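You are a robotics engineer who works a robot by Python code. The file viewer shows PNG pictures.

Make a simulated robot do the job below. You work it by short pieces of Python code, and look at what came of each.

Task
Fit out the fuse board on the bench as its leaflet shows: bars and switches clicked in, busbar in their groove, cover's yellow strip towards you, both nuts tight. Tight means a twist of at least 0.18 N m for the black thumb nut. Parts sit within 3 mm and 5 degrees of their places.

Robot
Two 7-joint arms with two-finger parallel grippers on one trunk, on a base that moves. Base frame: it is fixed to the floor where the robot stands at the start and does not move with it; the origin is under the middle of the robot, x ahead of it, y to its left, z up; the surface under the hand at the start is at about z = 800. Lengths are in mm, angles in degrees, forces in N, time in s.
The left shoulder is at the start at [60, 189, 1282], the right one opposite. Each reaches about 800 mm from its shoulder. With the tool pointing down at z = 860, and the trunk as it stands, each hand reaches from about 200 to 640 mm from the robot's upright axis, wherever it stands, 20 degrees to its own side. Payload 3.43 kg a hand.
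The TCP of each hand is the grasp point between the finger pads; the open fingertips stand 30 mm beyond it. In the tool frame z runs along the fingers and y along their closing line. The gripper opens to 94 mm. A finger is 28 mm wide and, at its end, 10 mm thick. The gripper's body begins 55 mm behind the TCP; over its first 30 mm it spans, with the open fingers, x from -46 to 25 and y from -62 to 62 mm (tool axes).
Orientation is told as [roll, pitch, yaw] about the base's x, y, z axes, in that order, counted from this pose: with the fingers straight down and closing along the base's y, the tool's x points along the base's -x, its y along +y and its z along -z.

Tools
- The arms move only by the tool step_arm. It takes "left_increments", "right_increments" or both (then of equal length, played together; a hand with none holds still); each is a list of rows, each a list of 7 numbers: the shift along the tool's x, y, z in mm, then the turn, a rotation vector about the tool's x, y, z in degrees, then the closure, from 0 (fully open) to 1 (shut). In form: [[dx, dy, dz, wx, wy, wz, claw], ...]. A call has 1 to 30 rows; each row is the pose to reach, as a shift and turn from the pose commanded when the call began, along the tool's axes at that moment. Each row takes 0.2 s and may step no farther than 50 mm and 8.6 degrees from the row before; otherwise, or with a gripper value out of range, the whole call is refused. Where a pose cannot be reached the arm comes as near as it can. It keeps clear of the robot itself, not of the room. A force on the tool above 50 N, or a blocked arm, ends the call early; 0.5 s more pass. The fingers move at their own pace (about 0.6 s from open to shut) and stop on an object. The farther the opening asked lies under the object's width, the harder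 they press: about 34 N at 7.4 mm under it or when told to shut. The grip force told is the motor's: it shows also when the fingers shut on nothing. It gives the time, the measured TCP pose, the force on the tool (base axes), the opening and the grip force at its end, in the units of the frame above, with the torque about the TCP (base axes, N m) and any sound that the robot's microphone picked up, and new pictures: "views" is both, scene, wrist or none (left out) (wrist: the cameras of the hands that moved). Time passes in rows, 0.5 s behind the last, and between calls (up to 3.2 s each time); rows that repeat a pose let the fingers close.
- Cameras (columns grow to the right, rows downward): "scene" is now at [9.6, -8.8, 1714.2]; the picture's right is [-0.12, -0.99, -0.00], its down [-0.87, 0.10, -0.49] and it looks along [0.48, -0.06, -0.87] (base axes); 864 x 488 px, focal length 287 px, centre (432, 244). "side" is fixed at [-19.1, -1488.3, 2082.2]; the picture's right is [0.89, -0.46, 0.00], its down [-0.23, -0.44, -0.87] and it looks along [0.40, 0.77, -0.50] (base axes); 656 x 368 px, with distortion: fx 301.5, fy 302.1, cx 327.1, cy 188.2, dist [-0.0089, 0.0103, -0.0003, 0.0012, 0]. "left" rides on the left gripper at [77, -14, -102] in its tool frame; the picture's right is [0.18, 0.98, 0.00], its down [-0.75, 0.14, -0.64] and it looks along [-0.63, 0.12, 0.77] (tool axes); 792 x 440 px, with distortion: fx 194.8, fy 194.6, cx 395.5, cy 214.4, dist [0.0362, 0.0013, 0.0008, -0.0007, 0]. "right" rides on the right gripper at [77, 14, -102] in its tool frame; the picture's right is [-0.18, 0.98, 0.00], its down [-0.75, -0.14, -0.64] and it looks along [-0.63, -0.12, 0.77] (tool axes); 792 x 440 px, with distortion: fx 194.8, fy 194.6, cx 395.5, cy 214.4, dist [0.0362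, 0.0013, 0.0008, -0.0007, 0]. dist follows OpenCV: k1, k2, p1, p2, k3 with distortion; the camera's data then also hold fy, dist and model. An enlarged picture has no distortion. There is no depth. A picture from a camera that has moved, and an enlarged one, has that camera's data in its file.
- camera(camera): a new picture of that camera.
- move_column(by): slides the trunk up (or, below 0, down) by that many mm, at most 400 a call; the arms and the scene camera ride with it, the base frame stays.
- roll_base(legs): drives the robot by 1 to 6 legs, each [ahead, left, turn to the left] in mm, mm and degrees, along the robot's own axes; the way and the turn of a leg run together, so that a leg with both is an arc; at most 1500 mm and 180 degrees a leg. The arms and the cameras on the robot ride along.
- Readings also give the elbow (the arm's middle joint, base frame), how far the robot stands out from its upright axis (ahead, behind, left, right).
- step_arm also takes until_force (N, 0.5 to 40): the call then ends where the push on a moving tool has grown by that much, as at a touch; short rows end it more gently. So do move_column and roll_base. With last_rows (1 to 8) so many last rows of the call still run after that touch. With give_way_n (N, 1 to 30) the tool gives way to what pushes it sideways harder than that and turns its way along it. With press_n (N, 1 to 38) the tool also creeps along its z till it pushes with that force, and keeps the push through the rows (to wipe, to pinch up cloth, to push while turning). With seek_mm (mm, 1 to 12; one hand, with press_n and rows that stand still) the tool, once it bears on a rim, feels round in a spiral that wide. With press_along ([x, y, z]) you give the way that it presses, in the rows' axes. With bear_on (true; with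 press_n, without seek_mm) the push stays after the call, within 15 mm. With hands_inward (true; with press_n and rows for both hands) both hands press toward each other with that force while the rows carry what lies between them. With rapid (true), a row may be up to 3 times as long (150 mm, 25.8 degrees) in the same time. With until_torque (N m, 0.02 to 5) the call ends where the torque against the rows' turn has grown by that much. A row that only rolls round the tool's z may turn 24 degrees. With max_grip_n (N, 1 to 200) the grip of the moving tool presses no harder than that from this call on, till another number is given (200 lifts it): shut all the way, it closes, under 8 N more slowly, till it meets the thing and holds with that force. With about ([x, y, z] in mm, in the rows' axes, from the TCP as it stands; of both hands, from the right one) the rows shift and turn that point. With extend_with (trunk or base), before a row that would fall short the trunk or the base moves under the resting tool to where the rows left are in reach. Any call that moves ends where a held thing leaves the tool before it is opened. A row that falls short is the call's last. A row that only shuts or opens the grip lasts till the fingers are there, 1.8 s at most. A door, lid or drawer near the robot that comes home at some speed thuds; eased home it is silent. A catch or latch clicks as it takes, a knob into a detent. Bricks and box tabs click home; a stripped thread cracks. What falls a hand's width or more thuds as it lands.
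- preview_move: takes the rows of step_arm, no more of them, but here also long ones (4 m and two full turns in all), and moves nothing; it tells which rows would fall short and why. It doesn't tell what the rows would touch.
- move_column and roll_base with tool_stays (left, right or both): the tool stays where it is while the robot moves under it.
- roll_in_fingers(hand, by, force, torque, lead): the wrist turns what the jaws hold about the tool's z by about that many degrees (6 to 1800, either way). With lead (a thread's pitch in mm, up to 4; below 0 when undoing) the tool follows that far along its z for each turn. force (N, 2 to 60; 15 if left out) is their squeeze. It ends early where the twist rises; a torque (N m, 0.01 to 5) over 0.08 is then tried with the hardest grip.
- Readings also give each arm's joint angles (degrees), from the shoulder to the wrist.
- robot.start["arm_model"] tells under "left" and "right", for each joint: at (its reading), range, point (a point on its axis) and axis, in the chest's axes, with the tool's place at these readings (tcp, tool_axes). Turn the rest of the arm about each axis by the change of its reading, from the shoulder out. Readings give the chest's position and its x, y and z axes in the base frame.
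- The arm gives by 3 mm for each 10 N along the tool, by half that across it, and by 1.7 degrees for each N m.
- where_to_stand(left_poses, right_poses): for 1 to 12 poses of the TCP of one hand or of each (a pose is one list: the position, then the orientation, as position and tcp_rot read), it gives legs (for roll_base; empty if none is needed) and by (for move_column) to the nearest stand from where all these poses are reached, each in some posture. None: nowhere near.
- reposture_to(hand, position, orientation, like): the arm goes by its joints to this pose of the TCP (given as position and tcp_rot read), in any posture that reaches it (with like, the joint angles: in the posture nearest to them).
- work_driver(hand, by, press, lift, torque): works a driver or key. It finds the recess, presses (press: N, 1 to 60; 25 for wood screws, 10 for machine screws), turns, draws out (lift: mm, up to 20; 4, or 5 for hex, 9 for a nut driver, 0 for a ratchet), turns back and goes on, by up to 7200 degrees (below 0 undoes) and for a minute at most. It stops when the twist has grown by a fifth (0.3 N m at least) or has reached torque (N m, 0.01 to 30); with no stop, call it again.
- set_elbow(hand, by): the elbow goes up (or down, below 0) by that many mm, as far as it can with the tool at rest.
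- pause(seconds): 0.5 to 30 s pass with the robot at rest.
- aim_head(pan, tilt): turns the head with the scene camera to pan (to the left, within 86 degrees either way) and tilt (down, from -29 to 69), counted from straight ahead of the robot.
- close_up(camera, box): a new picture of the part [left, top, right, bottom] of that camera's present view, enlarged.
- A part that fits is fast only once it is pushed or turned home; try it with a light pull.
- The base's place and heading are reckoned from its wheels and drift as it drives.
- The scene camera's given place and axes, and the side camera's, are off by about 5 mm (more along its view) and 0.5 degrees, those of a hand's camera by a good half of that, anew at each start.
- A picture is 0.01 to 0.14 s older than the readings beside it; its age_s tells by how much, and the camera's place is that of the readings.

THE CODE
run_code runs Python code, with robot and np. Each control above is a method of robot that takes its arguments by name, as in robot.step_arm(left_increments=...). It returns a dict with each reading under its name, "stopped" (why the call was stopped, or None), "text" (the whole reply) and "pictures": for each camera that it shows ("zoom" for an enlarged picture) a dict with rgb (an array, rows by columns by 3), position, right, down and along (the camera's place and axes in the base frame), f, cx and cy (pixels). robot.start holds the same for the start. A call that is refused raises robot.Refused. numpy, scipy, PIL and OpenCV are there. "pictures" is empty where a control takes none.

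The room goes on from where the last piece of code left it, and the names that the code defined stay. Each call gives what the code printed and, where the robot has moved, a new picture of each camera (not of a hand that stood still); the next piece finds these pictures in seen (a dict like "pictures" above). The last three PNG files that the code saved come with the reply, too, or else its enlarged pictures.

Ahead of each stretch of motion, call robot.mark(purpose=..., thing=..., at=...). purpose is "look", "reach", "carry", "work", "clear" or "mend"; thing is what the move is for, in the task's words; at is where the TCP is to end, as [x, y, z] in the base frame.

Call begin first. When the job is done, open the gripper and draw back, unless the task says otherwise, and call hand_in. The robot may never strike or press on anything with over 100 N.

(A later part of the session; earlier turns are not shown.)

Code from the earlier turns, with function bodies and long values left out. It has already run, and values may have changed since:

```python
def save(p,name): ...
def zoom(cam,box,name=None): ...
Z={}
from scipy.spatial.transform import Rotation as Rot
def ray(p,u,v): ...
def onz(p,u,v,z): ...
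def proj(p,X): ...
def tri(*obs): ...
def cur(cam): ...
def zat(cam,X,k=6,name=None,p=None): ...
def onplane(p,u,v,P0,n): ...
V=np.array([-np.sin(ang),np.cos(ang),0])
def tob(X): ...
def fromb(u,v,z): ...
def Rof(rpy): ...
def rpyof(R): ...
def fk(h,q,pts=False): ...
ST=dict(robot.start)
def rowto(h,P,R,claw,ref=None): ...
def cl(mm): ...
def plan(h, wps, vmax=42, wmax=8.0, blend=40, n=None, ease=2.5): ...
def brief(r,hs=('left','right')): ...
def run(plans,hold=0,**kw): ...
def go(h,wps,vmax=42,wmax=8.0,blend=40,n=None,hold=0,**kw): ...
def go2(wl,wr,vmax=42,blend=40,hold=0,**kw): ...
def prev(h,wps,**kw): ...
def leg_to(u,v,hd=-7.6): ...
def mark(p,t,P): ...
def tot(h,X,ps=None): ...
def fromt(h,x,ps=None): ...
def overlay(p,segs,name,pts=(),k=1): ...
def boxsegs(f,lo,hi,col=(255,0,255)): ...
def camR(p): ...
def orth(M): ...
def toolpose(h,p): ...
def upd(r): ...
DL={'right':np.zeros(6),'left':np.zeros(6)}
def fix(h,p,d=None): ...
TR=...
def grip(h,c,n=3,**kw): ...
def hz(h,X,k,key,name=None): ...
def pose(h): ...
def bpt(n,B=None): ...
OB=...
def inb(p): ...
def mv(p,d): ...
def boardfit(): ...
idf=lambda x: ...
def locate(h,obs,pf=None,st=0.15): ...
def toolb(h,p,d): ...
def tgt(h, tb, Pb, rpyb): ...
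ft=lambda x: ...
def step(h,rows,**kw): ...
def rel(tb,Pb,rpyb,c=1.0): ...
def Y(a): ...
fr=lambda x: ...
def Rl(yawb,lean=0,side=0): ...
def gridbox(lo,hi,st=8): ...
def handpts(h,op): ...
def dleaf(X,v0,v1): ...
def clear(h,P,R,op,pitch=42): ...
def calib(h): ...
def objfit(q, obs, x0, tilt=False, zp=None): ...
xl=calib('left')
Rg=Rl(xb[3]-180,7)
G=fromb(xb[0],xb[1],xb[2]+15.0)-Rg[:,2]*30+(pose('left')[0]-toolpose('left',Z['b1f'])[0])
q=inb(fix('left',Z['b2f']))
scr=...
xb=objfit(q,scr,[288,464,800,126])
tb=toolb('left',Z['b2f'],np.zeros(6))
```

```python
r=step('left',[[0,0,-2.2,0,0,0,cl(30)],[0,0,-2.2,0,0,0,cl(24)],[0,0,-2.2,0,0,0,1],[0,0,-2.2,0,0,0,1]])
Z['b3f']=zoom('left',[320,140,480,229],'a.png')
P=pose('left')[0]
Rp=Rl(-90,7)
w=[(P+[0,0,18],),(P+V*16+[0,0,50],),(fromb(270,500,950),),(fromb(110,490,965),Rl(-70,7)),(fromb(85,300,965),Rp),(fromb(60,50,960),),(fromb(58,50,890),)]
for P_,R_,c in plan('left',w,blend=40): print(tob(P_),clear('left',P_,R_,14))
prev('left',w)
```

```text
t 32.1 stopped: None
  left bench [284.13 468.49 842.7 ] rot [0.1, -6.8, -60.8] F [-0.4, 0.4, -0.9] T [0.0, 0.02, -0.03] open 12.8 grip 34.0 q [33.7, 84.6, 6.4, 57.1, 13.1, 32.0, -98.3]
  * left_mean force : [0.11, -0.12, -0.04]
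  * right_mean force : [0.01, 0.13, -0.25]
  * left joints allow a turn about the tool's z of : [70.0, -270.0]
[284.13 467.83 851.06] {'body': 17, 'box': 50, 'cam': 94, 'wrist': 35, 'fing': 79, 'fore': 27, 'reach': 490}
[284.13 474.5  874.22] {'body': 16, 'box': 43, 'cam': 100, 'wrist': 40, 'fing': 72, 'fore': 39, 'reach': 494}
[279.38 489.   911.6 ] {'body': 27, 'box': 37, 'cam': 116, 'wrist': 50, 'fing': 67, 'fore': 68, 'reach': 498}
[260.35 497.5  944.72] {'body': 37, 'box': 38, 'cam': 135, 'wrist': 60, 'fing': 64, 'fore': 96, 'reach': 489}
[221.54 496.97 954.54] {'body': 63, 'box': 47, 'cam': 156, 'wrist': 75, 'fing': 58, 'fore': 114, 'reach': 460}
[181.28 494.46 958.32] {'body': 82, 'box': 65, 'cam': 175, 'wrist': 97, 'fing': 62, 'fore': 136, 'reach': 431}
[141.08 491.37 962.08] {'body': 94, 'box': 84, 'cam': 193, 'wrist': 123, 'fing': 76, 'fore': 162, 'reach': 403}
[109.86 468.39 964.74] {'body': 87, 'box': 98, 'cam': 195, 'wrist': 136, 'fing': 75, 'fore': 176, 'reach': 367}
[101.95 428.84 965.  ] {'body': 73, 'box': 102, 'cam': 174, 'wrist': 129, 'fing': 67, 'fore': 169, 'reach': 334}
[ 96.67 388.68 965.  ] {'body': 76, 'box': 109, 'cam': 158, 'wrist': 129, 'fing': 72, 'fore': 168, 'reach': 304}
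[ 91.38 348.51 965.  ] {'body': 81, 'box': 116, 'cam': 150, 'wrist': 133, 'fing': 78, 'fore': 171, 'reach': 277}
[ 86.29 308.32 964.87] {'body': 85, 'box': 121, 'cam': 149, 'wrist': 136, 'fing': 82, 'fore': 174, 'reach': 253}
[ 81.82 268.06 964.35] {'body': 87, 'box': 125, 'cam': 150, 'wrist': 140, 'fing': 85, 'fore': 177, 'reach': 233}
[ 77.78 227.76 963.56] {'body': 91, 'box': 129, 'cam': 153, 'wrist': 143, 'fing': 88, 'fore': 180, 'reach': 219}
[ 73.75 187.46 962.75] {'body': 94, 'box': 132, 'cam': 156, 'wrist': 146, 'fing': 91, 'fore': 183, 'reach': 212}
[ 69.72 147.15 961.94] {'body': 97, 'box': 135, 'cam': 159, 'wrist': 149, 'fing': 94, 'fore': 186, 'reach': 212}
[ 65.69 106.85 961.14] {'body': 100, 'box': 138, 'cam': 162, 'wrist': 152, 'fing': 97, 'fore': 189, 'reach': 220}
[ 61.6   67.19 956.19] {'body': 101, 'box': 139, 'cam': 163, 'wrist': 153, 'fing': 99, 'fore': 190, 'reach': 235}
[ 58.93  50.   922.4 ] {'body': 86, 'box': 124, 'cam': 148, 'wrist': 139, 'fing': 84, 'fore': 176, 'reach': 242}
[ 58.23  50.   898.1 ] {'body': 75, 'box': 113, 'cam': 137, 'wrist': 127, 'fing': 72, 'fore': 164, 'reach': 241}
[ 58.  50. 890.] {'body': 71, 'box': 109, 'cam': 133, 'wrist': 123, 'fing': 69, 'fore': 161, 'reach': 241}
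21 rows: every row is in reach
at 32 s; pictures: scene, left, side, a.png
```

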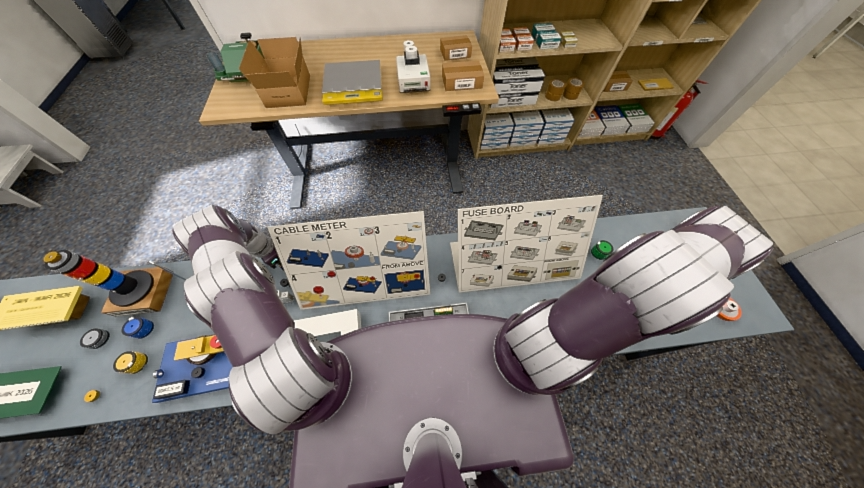

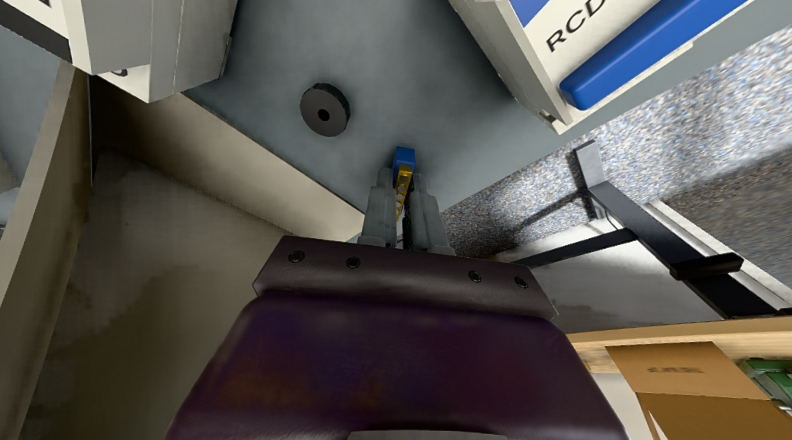

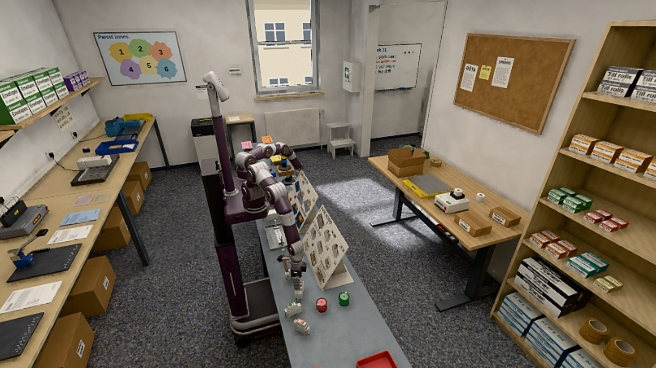

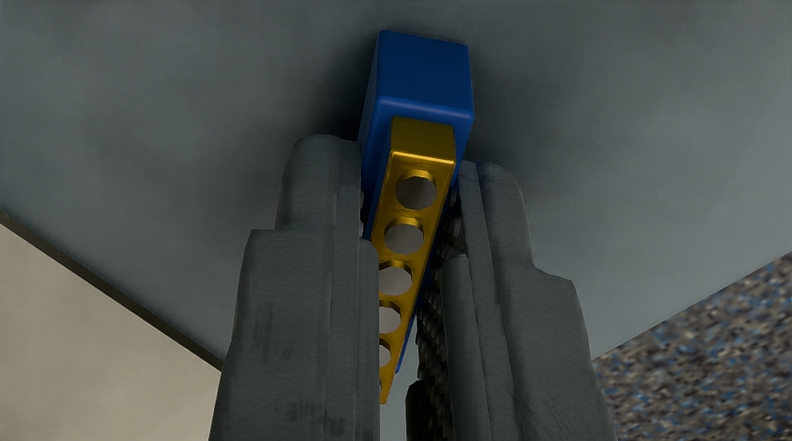

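```python
mark('carry','blue bar',fromb(58,51,849))
w[-2]=(fromb(60,51.5,960),);w[-1]=(fromb(58,51.5,866),)
r=go('left',w,vmax=38)
Z['q1']=zoom('left',[320,110,480,199],'a.png')
Z['q1b']=zoom('left',[220,50,560,239],'b.png')
Z['q1f']=zoom('left',[320,140,480,229],'c.png')
```

```text
t 37.3 stopped: None
  left bench [ 55.04  53.25 865.8 ] rot [0.2, -7.1, -97.8] F [-0.3, -0.2, -0.3] T [0.0, 0.02, 0.01] open 12.8 grip 33.7 q [-35.4, 17.0, 96.5, 61.5, 83.2, 5.8, -137.9]
  * left joints allow a turn about the tool's z of : [30.0, -360.0]
at 37 s; pictures: scene, left, side, a.png, b.png, c.png
```

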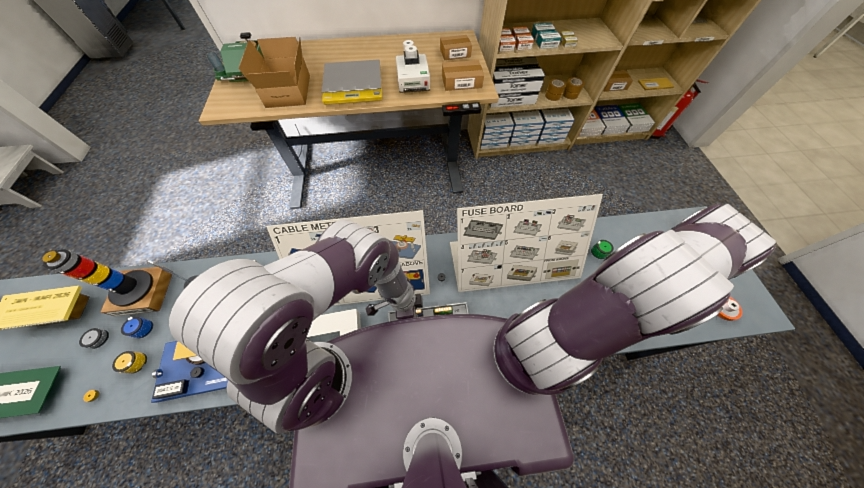

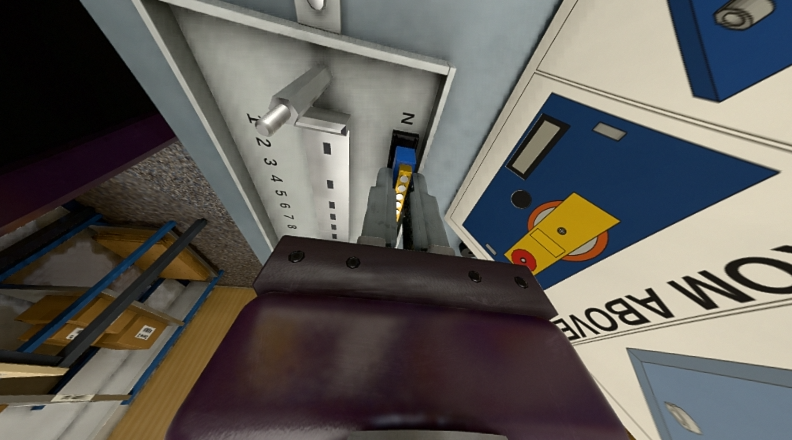

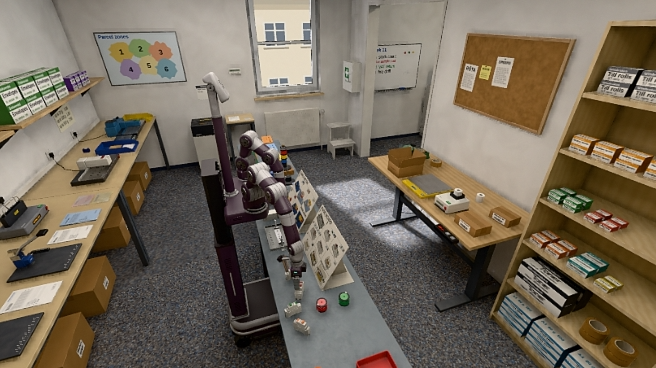

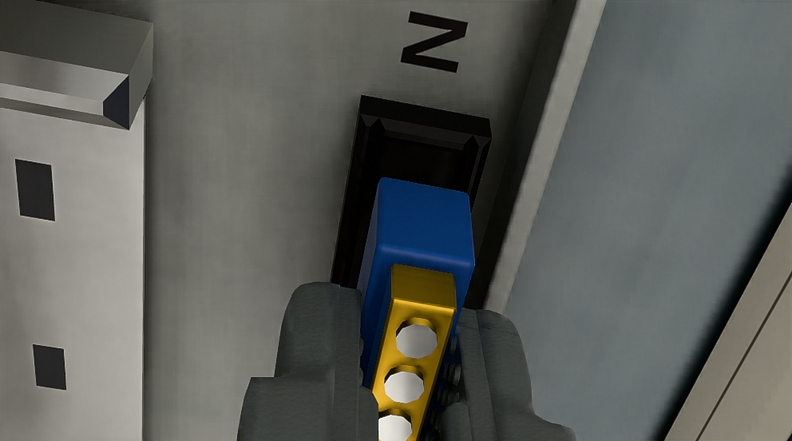

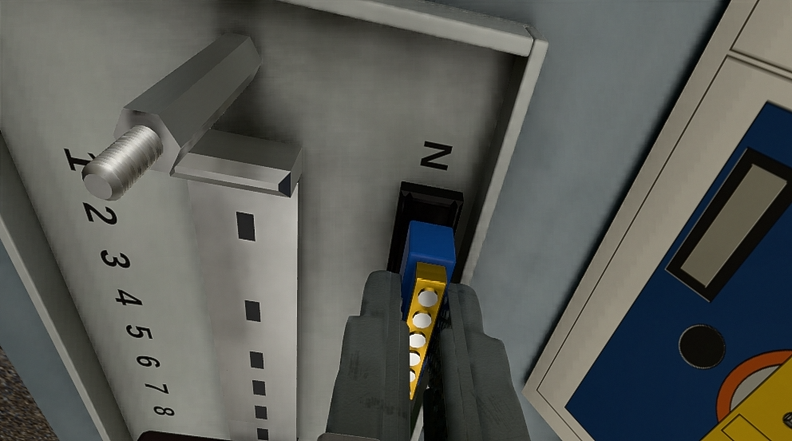

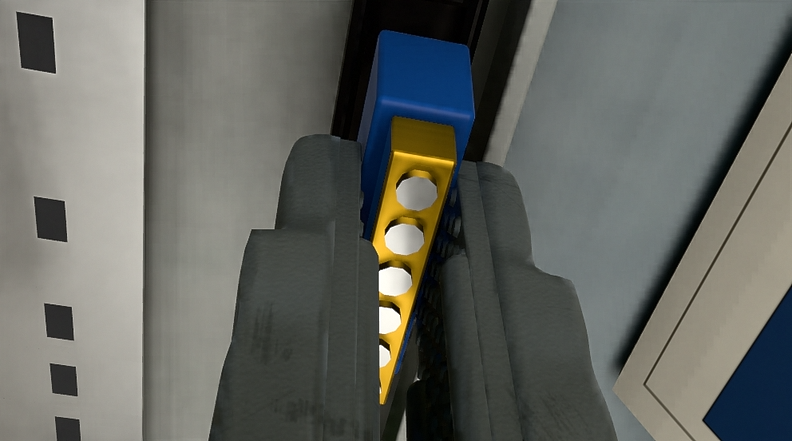

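```python
OB['left2']=[('q1',dict(NFLb=(361,95),NRLb=(489,119),NRLt=(492,137),NFLt=(358,113))),('q1b',dict(sL=(98,186),cRL=(548,43))),('q1f',dict(m1=(36,42.5),m2=(51,219.5),m3=(59,321.5),m4=(63.5,380)))]
d,tb=locate('left',OB['left2'])
q=mv(inb(fix('left',Z['q1f'])),d)
BARL=np.array([0.9,0.0,45.3]) # bottom centre in the tool frame
print(tb[0]+tb[1]@BARL)
zb=(tb[0]+tb[1]@BARL)[2]
xb=objfit(q,[((20,0,30.3),(416.5,193)),((12,0,30.3),(405,239.5)),((4,0,30.3),(393.5,281)),((27,7,0),(380,29)),((27,-7,0),(469,45))],[61,47,820,90],zp=(zb,0.7))
fo=lambda m:xb[:3]+Rot.from_euler('z',xb[3],degrees=True).apply(m)
q=mv(inb(fix('left',Z['q1'])),d);q['rgb']=np.clip((np.asarray(q['rgb'])/255.)**0.55*255,0,255)
overlay(q,boxsegs(idf,bpt('NFRb'),bpt('NRLt'))+boxsegs(fo,[-27,-7,0],[27,7,21],(0,255,255))+boxsegs(fo,[-25,-4.3,21],[25,4.3,29],(0,255,255)),'a.png',k=1.5)
```

```text
delta [ 5.4   0.03  0.7   0.12 -0.16 -0.36] rms 0.61 max 1.83
tool in board [ 61.14  53.04 864.94] [  0.29  -7.01 -90.5 ]
[ 61.33  48.4  819.87]
fit [ 61.47  47.24 819.04  89.74] sd [0.15 0.28 0.41 0.39] rms 0.6
at 37 s; pictures: a.png
```

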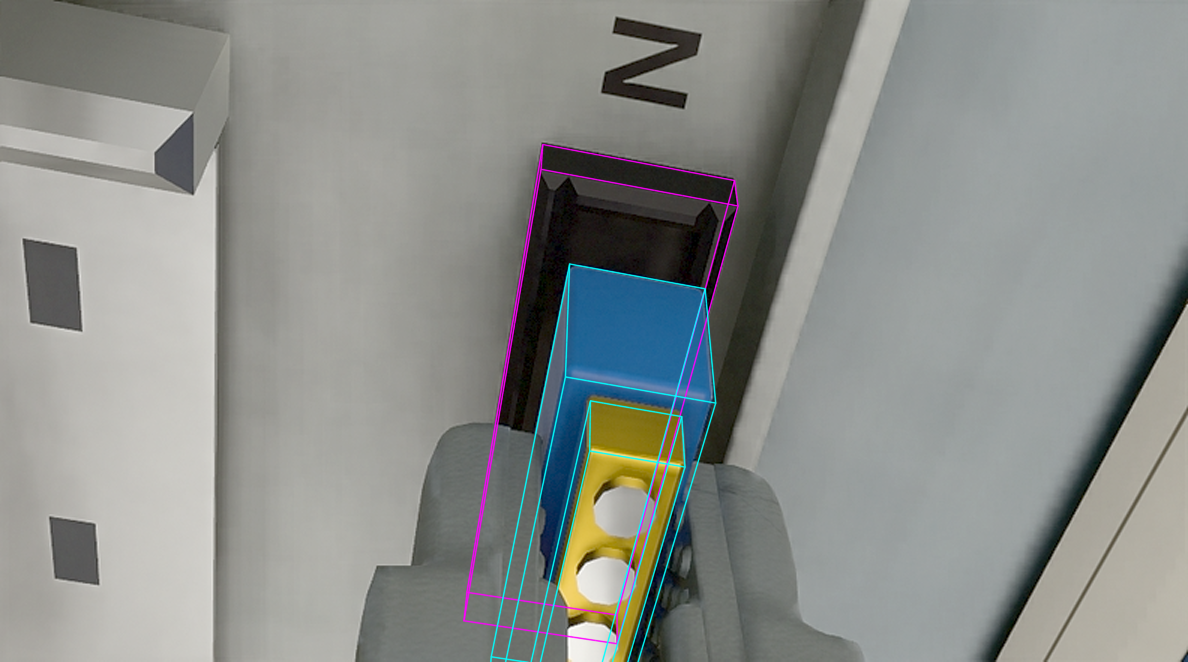

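```python
mark('work','blue bar',fromb(56,52,850))
rows=[rel(tb,[60.9,52.4,z],[0.1,-7,-90.15]) for z in (862.5,859,856,854,852,850,848.5,847,846)]
print(robot.preview_move(left_increments=rows)['text'])
r=step('left',rows,until_force=8)
Z['q2']=zoom('left',[320,110,480,199],'a.png');print(tob(pose('left')[0])+d[:3])
```

```text
every row is in reach
t 39.1 stopped: stopped in row 6 (left hand): the force on the tool changed by as much as was asked; the commanded pose now lies on the row's line, as far along as the tool got
  left bench [ 54.5   51.26 855.9 ] rot [0.2, -7.1, -97.8] F [-0.6, 0.6, 0.7] T [0.01, 0.0, 0.06] open 12.8 grip 33.7 q [-36.0, 20.2, 96.4, 59.0, 90.7, 5.7, -144.9]
  * left joints allow a turn about the tool's z of : [30.0, -360.0]
  * stopped in row 6 (left hand) : the force on the tool changed by as much as was asked; the commanded pose now lies on the row's line, as far along as the tool got
[ 60.21  50.85 855.74]
at 39 s; pictures: scene, left, side, a.png
```

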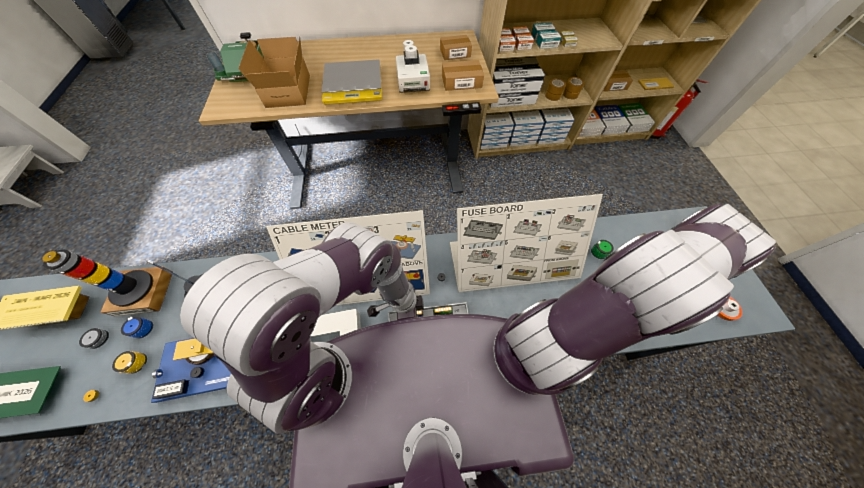

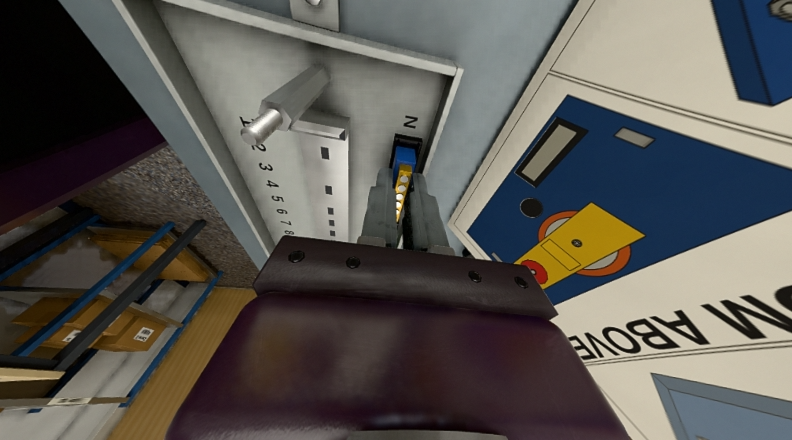

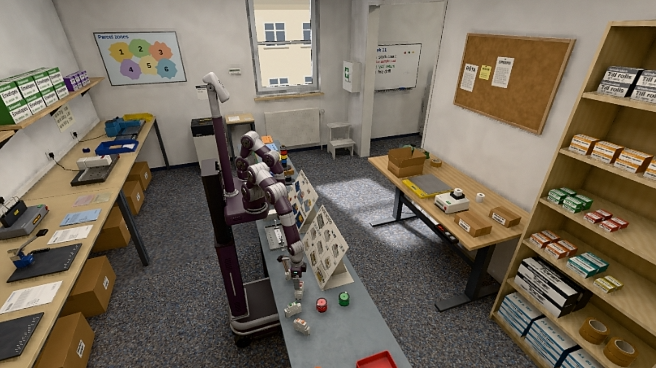

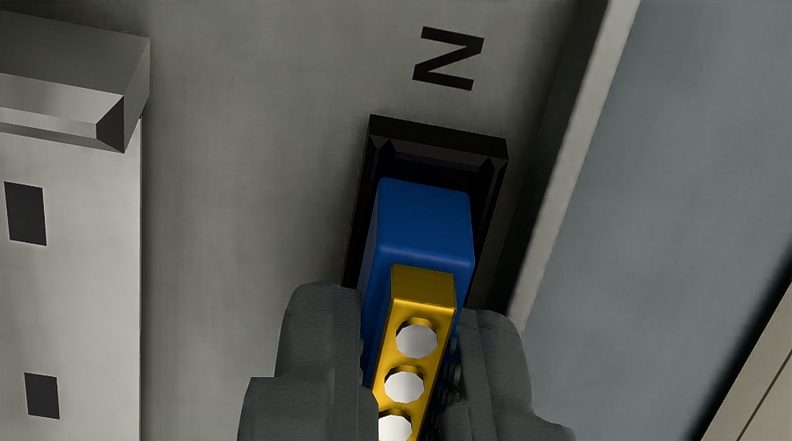

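```python
Z['q2w']=cur('left')
OB['left3']=[('q2',dict(NFLb=(370,114),NRLb=(505,139),NRLt=(509,159),NFLt=(367,134),m1=(26,213.5),m2=(42,396))),('q2w',dict(cRL=(463.5,69.5)))]
d,tb=locate('left',OB['left3'])
q=mv(inb(fix('left',Z['q2'])),d);zb=(tb[0]+tb[1]@BARL)[2];print(tb[0]+tb[1]@BARL)
xb=objfit(q,[((20,0,30.3),(416.5,341.5)),((12,0,30.3),(405,388)),((27,7,0),(380,177)),((27,-7,0),(469,193))],[61,47,810,90],zp=(zb,0.7))
```

```text
delta [ 5.38  0.68  0.17  0.05 -0.02 -0.39] rms 0.76 max 1.75
tool in board [ 59.92  51.02 854.28] [  0.12  -6.95 -90.54]
[ 59.97  46.42 809.21]
fit [ 60.33  45.16 808.45  90.05] sd [0.23 0.3  0.47 0.55] rms 0.62
at 39 s; pictures: none, as the robot has not moved
```

```python
rows=[rel(tb,[61.0,52.7,z],[0.1,-7,-90.4]) for z in (855,854.5,853,851.5,850,848.5,847,846,845)]
r=step('left',rows,until_force=10)
Z['q3']=zoom('left',[320,110,480,199],'a.png');print(tob(pose('left')[0])+d[:3])
```

```text
t 41.3 stopped: stopped in row 9 (left hand): the force on the tool changed by as much as was asked; the commanded pose now lies on the row's line, as far along as the tool got
  left bench [ 57.59  53.08 851.  ] rot [0.2, -7.1, -97.3] F [-0.6, -0.6, 1.5] T [-0.03, 0.0, -0.02] open 12.8 grip 33.9 q [-35.4, 21.6, 95.9, 58.5, 93.6, 5.7, -147.9]
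  * left joints allow a turn about the tool's z of : [30.0, -360.0]
  * stopped in row 9 (left hand) : the force on the tool changed by as much as was asked; the commanded pose now lies on the row's line, as far along as the tool got
[ 62.38  52.86 851.16]
at 41 s; pictures: scene, left, side, a.png
```

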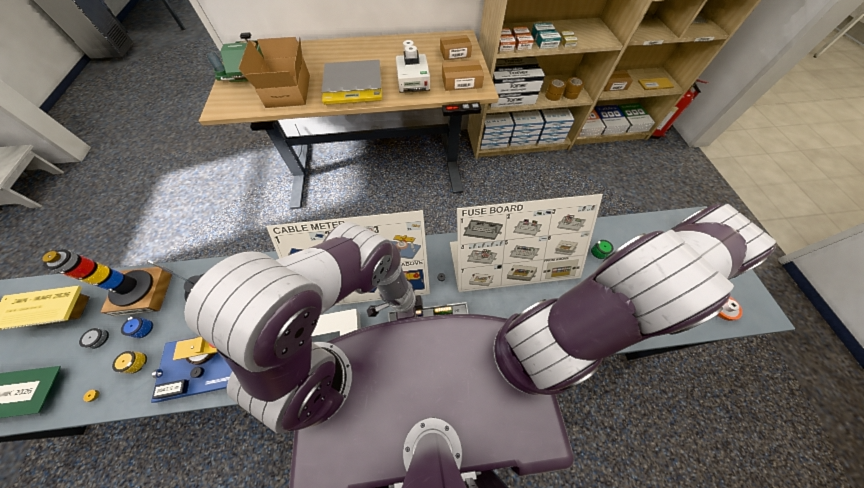

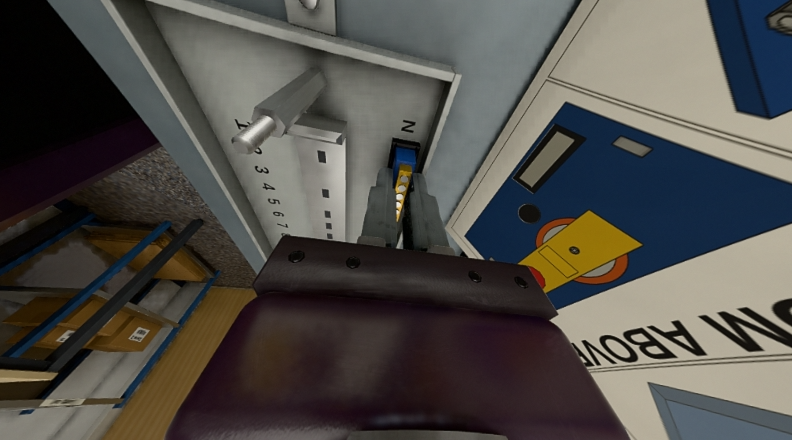

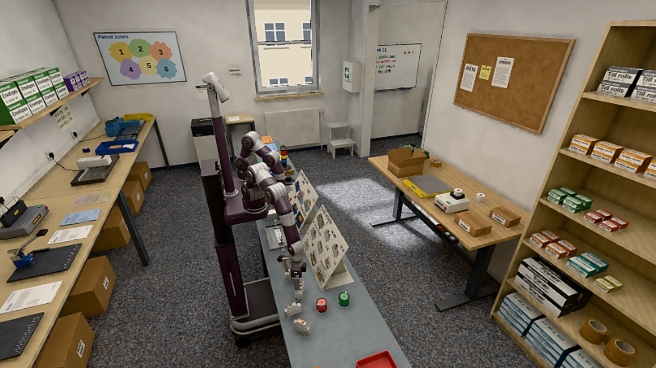

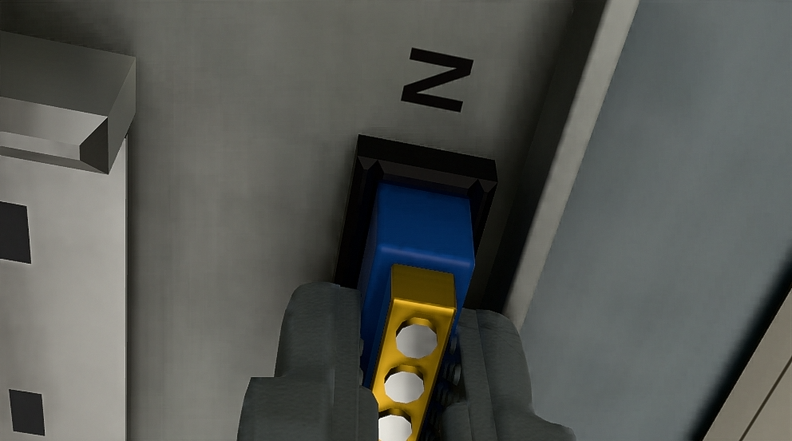

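```python
def dn(h): return [float(a) for a in pose(h)[1].T@[0,0,-1.]]
d,tb=locate('left',[('q3',dict(NFLb=(358,134),NRLb=(495,160),NRLt=(498,181),NFLt=(355,155),m2=(27,412)))]);print(tb[0]+tb[1]@BARL)
r=step('left',[[0,0,0,0,0,0,1]]*4,press_n=20,press_along=dn('left'))
Z['q4']=zoom('left',[320,110,480,199],'a.png');print(tob(pose('left')[0])+d[:3])
```

```text
delta [ 6.06  1.67 -0.54 -0.04  0.02 -0.53] rms 0.71 max 1.38
tool in board [ 61.58  52.73 850.49] [  0.08  -7.04 -90.12]
[ 61.63  48.08 805.42]
t 42.3 stopped: None
  left bench [ 57.4   52.96 850.6 ] rot [0.7, -6.8, -97.3] F [-3.8, 0.9, 19.3] T [0.15, -0.15, -0.01] open 12.8 grip 34.5 q [-35.7, 21.7, 96.2, 57.9, 93.6, 5.3, -147.6]
  * left_mean force : [-3.08, 0.4, 16.45]
  * right_mean force : [-0.11, -0.24, -0.07]
  * left joints allow a turn about the tool's z of : [30.0, -360.0]
[ 63.33  54.16 849.86]
at 42 s; pictures: scene, side, a.png
```

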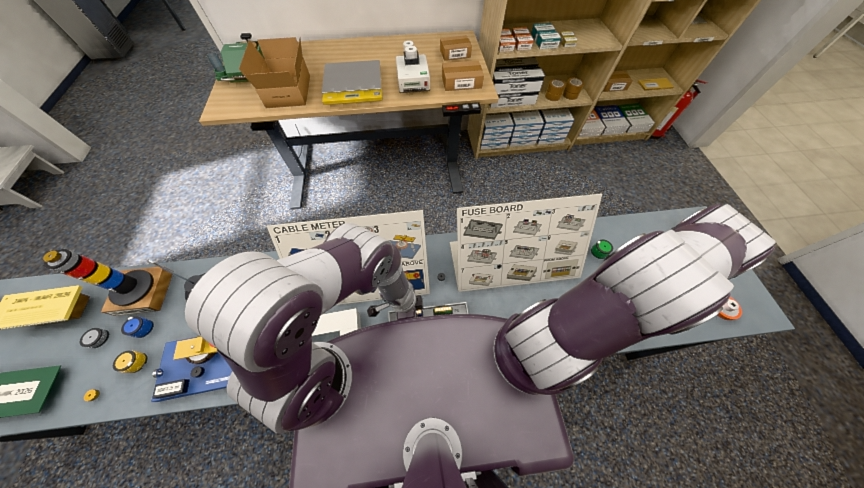

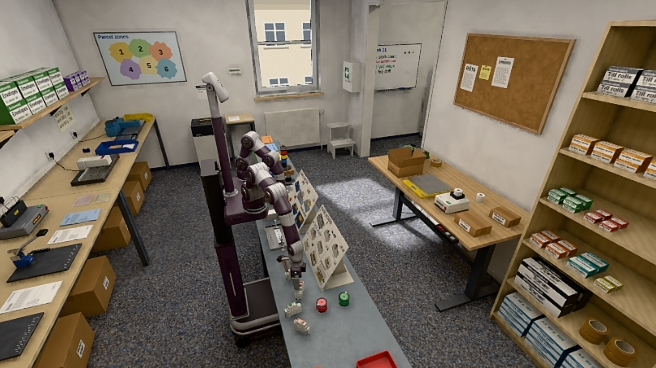

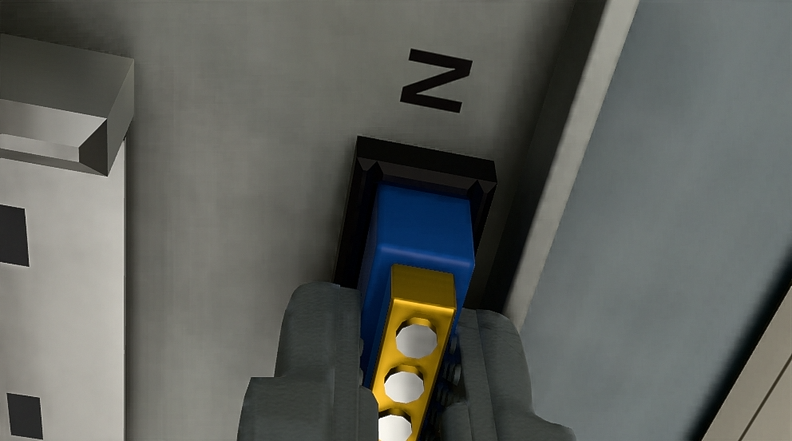

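```python
mark('mend','blue bar',fromb(56,47,857))
# take the push off, open a little, rise, shut on the brass
up=-np.array(dn('left'))
r=step('left',[[*(up*3),0,0,0,1],[*(up*6),0,0,0,1],[*(up*6),0,0,0,cl(22)],[*(up*6),0,0,0,cl(22)]])
Z['q5']=zoom('left',[300,110,480,210],'a.png');print(tob(pose('left')[0])+d[:3])
```

```text
t 43.4 stopped: None
  left bench [ 57.48  53.88 852.2 ] rot [0.2, -7.1, -97.2] F [-0.3, 0.5, 2.1] T [0.08, -0.04, -0.01] open 21.8 grip 0.0 q [-35.1, 21.5, 96.0, 58.5, 93.0, 5.7, -147.6]
  * left_mean force : [-0.34, 0.38, 2.57]
  * right_mean force : [-0.01, 0.07, 0.07]
  * left joints allow a turn about the tool's z of : [30.0, -360.0]
[ 64.36  54.91 850.79]
at 43 s; pictures: scene, left, side, a.png
```

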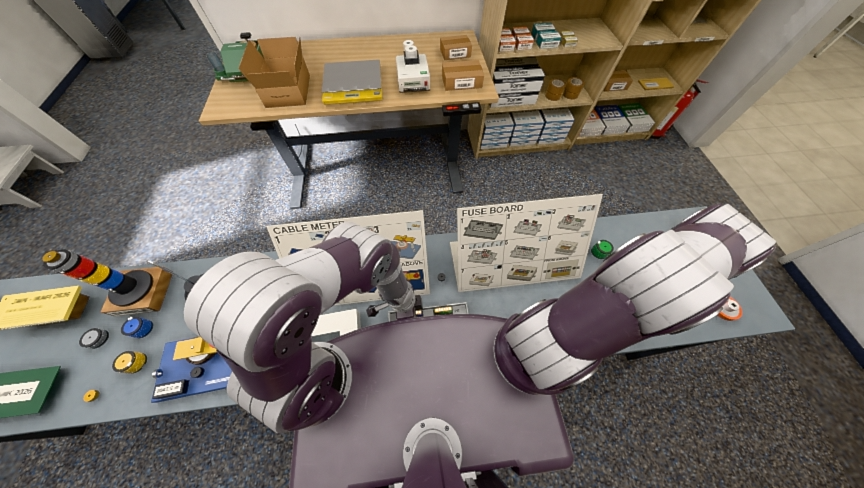

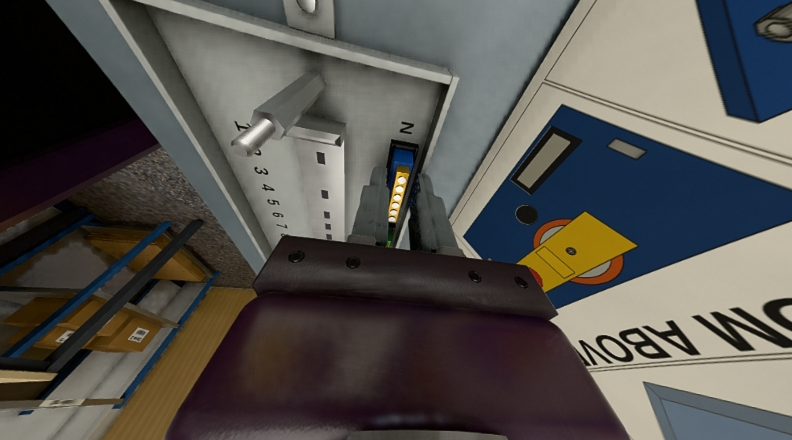

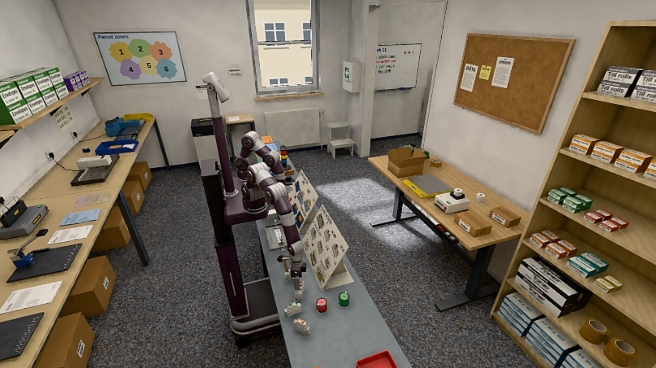

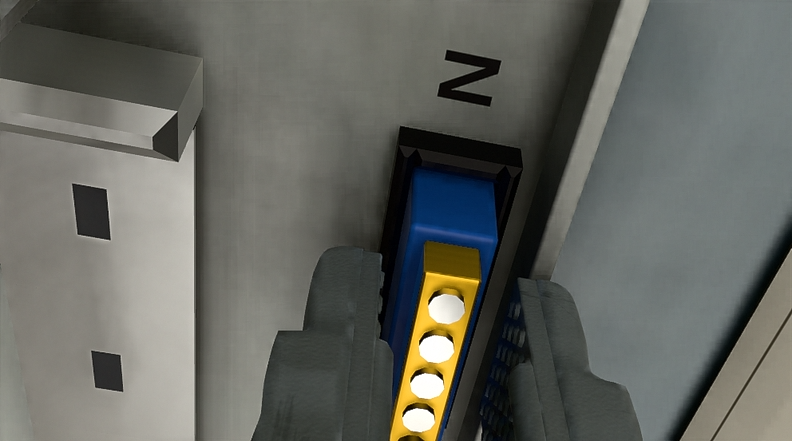

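```python
d,tb=locate('left',[('q5',dict(NFLb=(400,126),NRLb=(521,148),NRLt=(523,167),NFLt=(397,145),m1=(91.5,211.5),m2=(107.5,371.5)))])
q=mv(inb(fix('left',Z['q5'])),d)
xb=objfit(q,[((20,0,30.3),(446.5,308.5)),((12,0,30.3),(436,349)),((4,0,30.3),(427,385.5)),((-4,0,30.3),(418.5,419))],[61,47,805,90])
rows=[rel(tb,[61.3,v,z],[0.05,l,-90.2],c) for v,z,l,c in [(51.5,855,-5,cl(22)),(48.7,857.5,-2,cl(22)),(47.2,858,0,cl(20)),(47.2,858,0,1),(47.2,858,0,1)]]
print(robot.preview_move(left_increments=rows)['text'])
r=step('left',rows)
Z['q6']=zoom('left',[300,110,480,210],'a.png');print(tob(pose('left')[0])+d[:3])
```

```text
delta [ 3.87  1.6   0.32  0.03  0.01 -0.48] rms 0.74 max 1.44
tool in board [ 62.22  54.09 850.72] [  0.22  -6.94 -90.1 ]
fit [ 61.15  46.71 804.29  90.18] sd [0.22 1.06 1.28 0.53] rms 0.22
every row is in reach
t 45.6 stopped: None
  left bench [ 57.97  45.67 858.1 ] rot [-0.2, 0.1, -97.5] F [-0.3, -0.2, 1.8] T [0.03, 0.05, 0.04] open 7.9 grip 33.9 q [-40.9, 31.3, 76.1, 72.7, 92.5, 0.1, -141.8]
  * left_mean force : [-0.06, -0.18, 0.38]
  * right_mean force : [0.18, 0.27, -0.38]
  * left joints allow a turn about the tool's z of : [280.0, -360.0]
[ 61.7   47.19 858.62]
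at 46 s; pictures: scene, left, side, a.png
```

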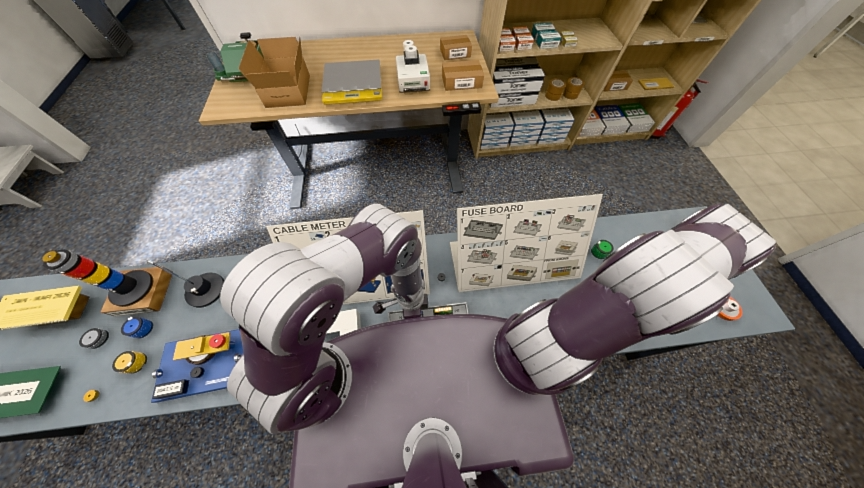

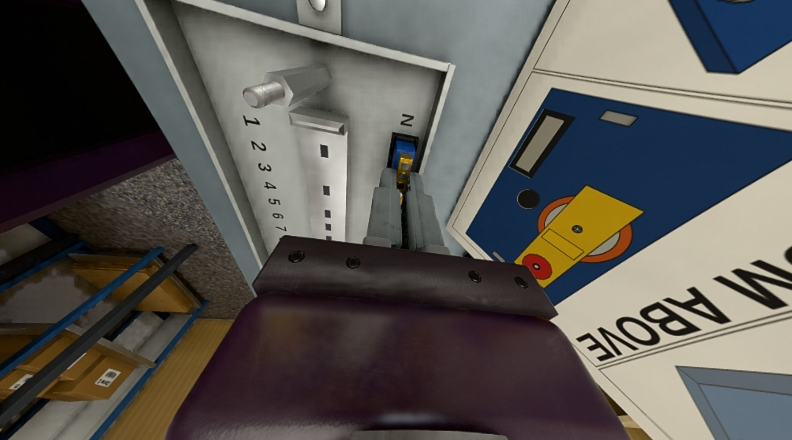

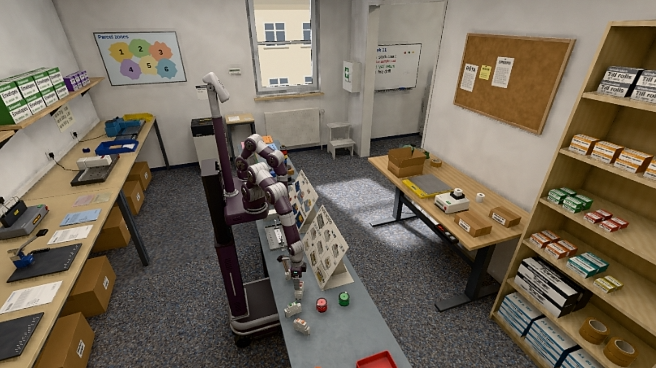

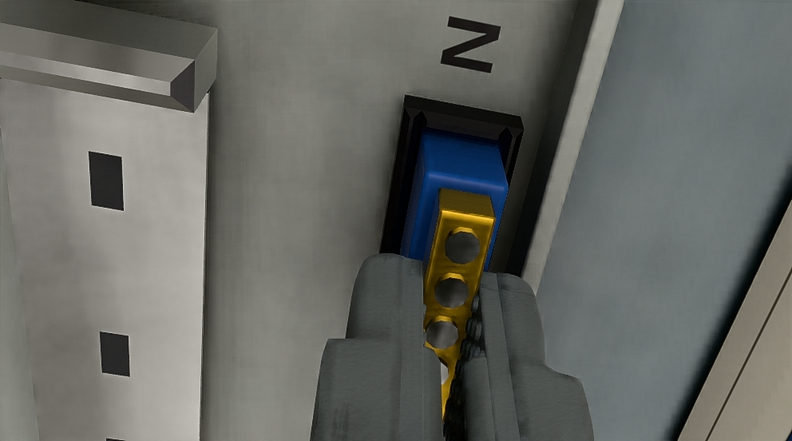

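```python
mark('work','blue bar',fromb(57,46,857))
r=step('left',[[0,0,z,0,0,0,1] for z in (1,2,3,4,5,6,7)],until_force=16)
Z['q7']=zoom('left',[300,110,480,210],'a.png');print(tob(pose('left')[0])+d[:3])
```

```text
t 47.5 stopped: stopped in row 7 (left hand): the force on the tool changed by as much as was asked; the commanded pose now lies on the row's line, as far along as the tool got
  left bench [ 56.69  46.2  857.5 ] rot [-0.2, 0.1, -97.5] F [-1.8, -0.4, 1.7] T [0.02, 0.04, 0.06] open 7.9 grip 34.2 q [-41.0, 31.4, 76.3, 72.4, 92.1, 0.1, -141.3]
  * left joints allow a turn about the tool's z of : [280.0, -360.0]
  * heard : snap
  * stopped in row 7 (left hand) : the force on the tool changed by as much as was asked; the commanded pose now lies on the row's line, as far along as the tool got
[ 60.    47.34 857.71]
at 48 s; pictures: scene, side, a.png
```

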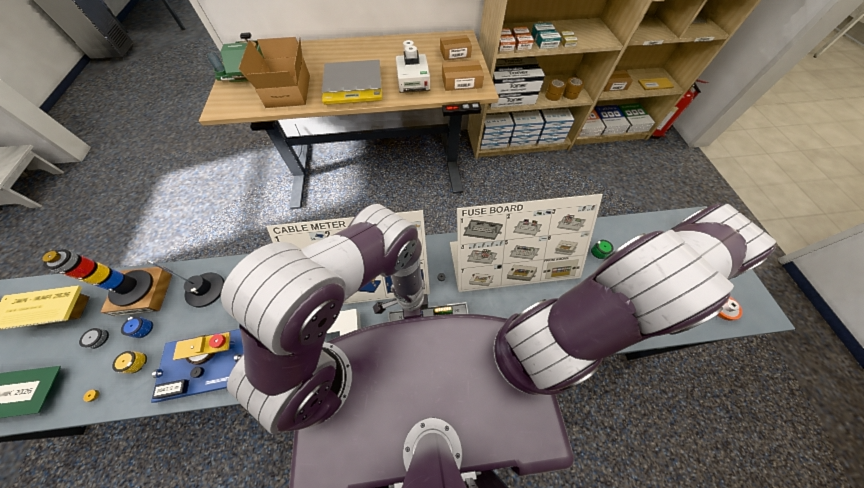

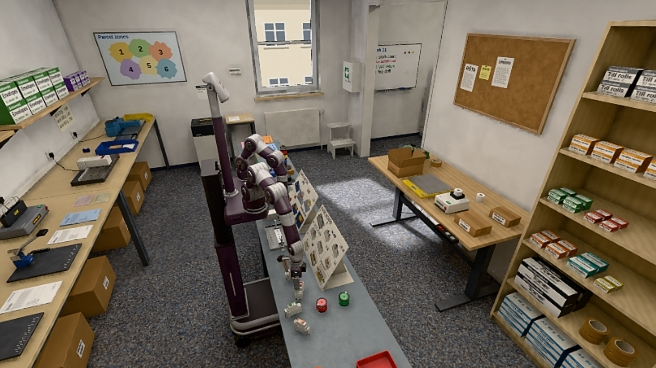

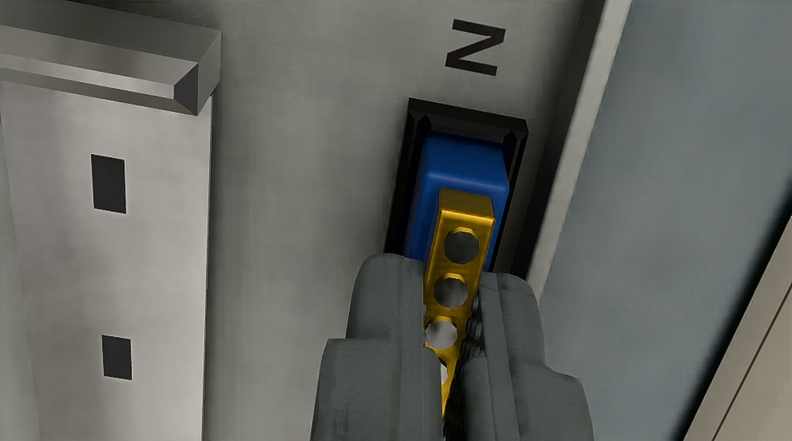

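```python
r=step('left',[[0,0,-1,0,0,0,1],[0,0,-2.2,0,0,0,1]])
q=fix('left',Z['bb']);C=[tob(onz(q,u,v,864)) for u,v in [(582,261),(699,267),(563,403),(671,409)]];RC=np.mean(C,0);e=C[2]+C[3]-C[0]-C[1];aRC=np.degrees(np.arctan2(e[1],e[0]));print(C,RC,aRC)
if ST['left_force'][2]<-3:
    P=pose('left')[0]
    w=[(P+[0,0,100],None,cl(30)),(fromb(90,300,965),),(fromb(125,500,965),Y(aRC-90),cl(68)),(fromb(RC[0],RC[1],960),),(fromb(RC[0],RC[1],918),)]
    if prev('left',w):
        mark('clear','blue bar',P+[0,0,60])
        r=step('left',[[0,0,2,0,0,0,cl(24)],[0,0,2,0,0,0,cl(24)]])
        mark('reach','blue RCD switch',fromb(RC[0],RC[1],878))
        print(min(min(v for k,v in clear('left',P_,R_,68).items()) for P_,R_,c in plan('left',w)))
        r=go('left',w)
        hz('left',fromb(RC[0],RC[1],850),3.5,'r1','a.png')
        Z['bd3']=zat('side',[417,60,830],9,'b.png')
```

```text
t 48.4 stopped: None
  left bench [ 57.51  47.62 859.1 ] rot [-0.4, 0.1, -97.4] F [-2.1, -0.8, -0.3] T [-0.08, 0.06, 0.0] open 7.9 grip 34.2 q [-40.7, 31.3, 75.6, 73.3, 91.9, 0.3, -141.3]
  * left joints allow a turn about the tool's z of : [280.0, -360.0]
  * heard : pop
[array([231.17, 545.5 , 864.  ]), array([225.97, 581.14, 864.  ]), array([275.27, 552.37, 864.  ]), array([270.36, 587.94, 864.  ])] [250.69 566.74 864.  ] 8.781761161091602
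at 48 s; pictures: scene, side
```

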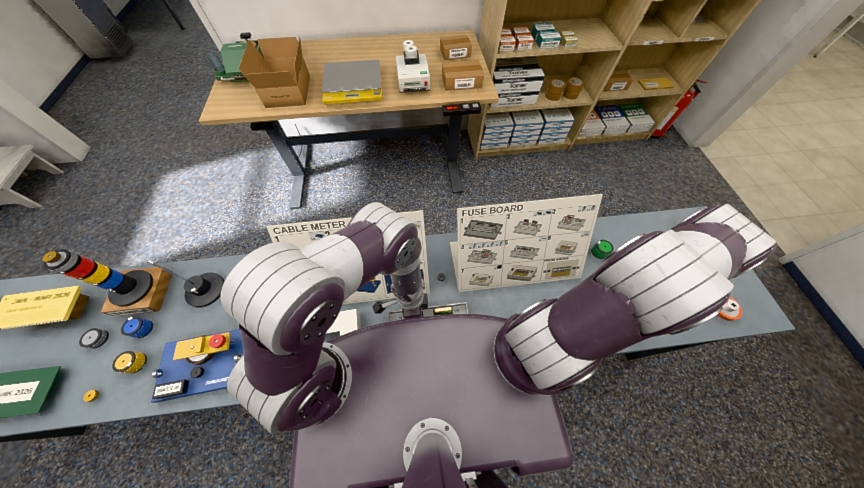

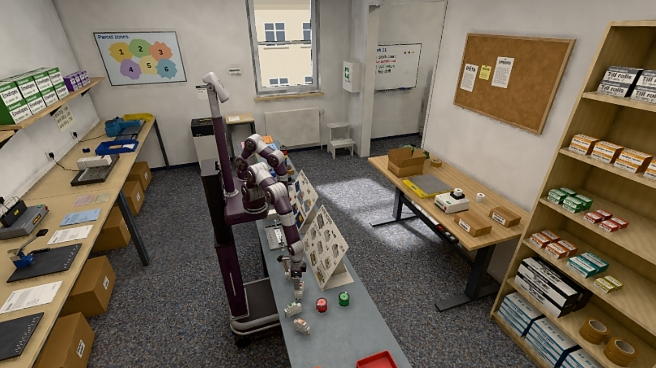

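```python
mark('mend','blue bar',fromb(57,47,857))
r=step('left',[[0,0,-3,0,0,0,1],[0,0,-7,0,0,0,1],[0,0,-9,0,0,0,1]])
Z['q8']=zoom('left',[300,100,480,200],'a.png');print(tob(pose('left')[0])+d[:3])
```

```text
t 49.3 stopped: None
  left bench [ 58.14  45.89 866.3 ] rot [-0.2, 0.1, -97.6] F [0.3, 0.0, -1.0] T [0.0, -0.01, -0.01] open 7.9 grip 33.9 q [-41.0, 29.8, 74.8, 75.4, 91.6, 0.1, -141.0]
  * left joints allow a turn about the tool's z of : [280.0, -360.0]
[ 62.27  46.71 866.92]
at 49 s; pictures: scene, left, side, a.png
```

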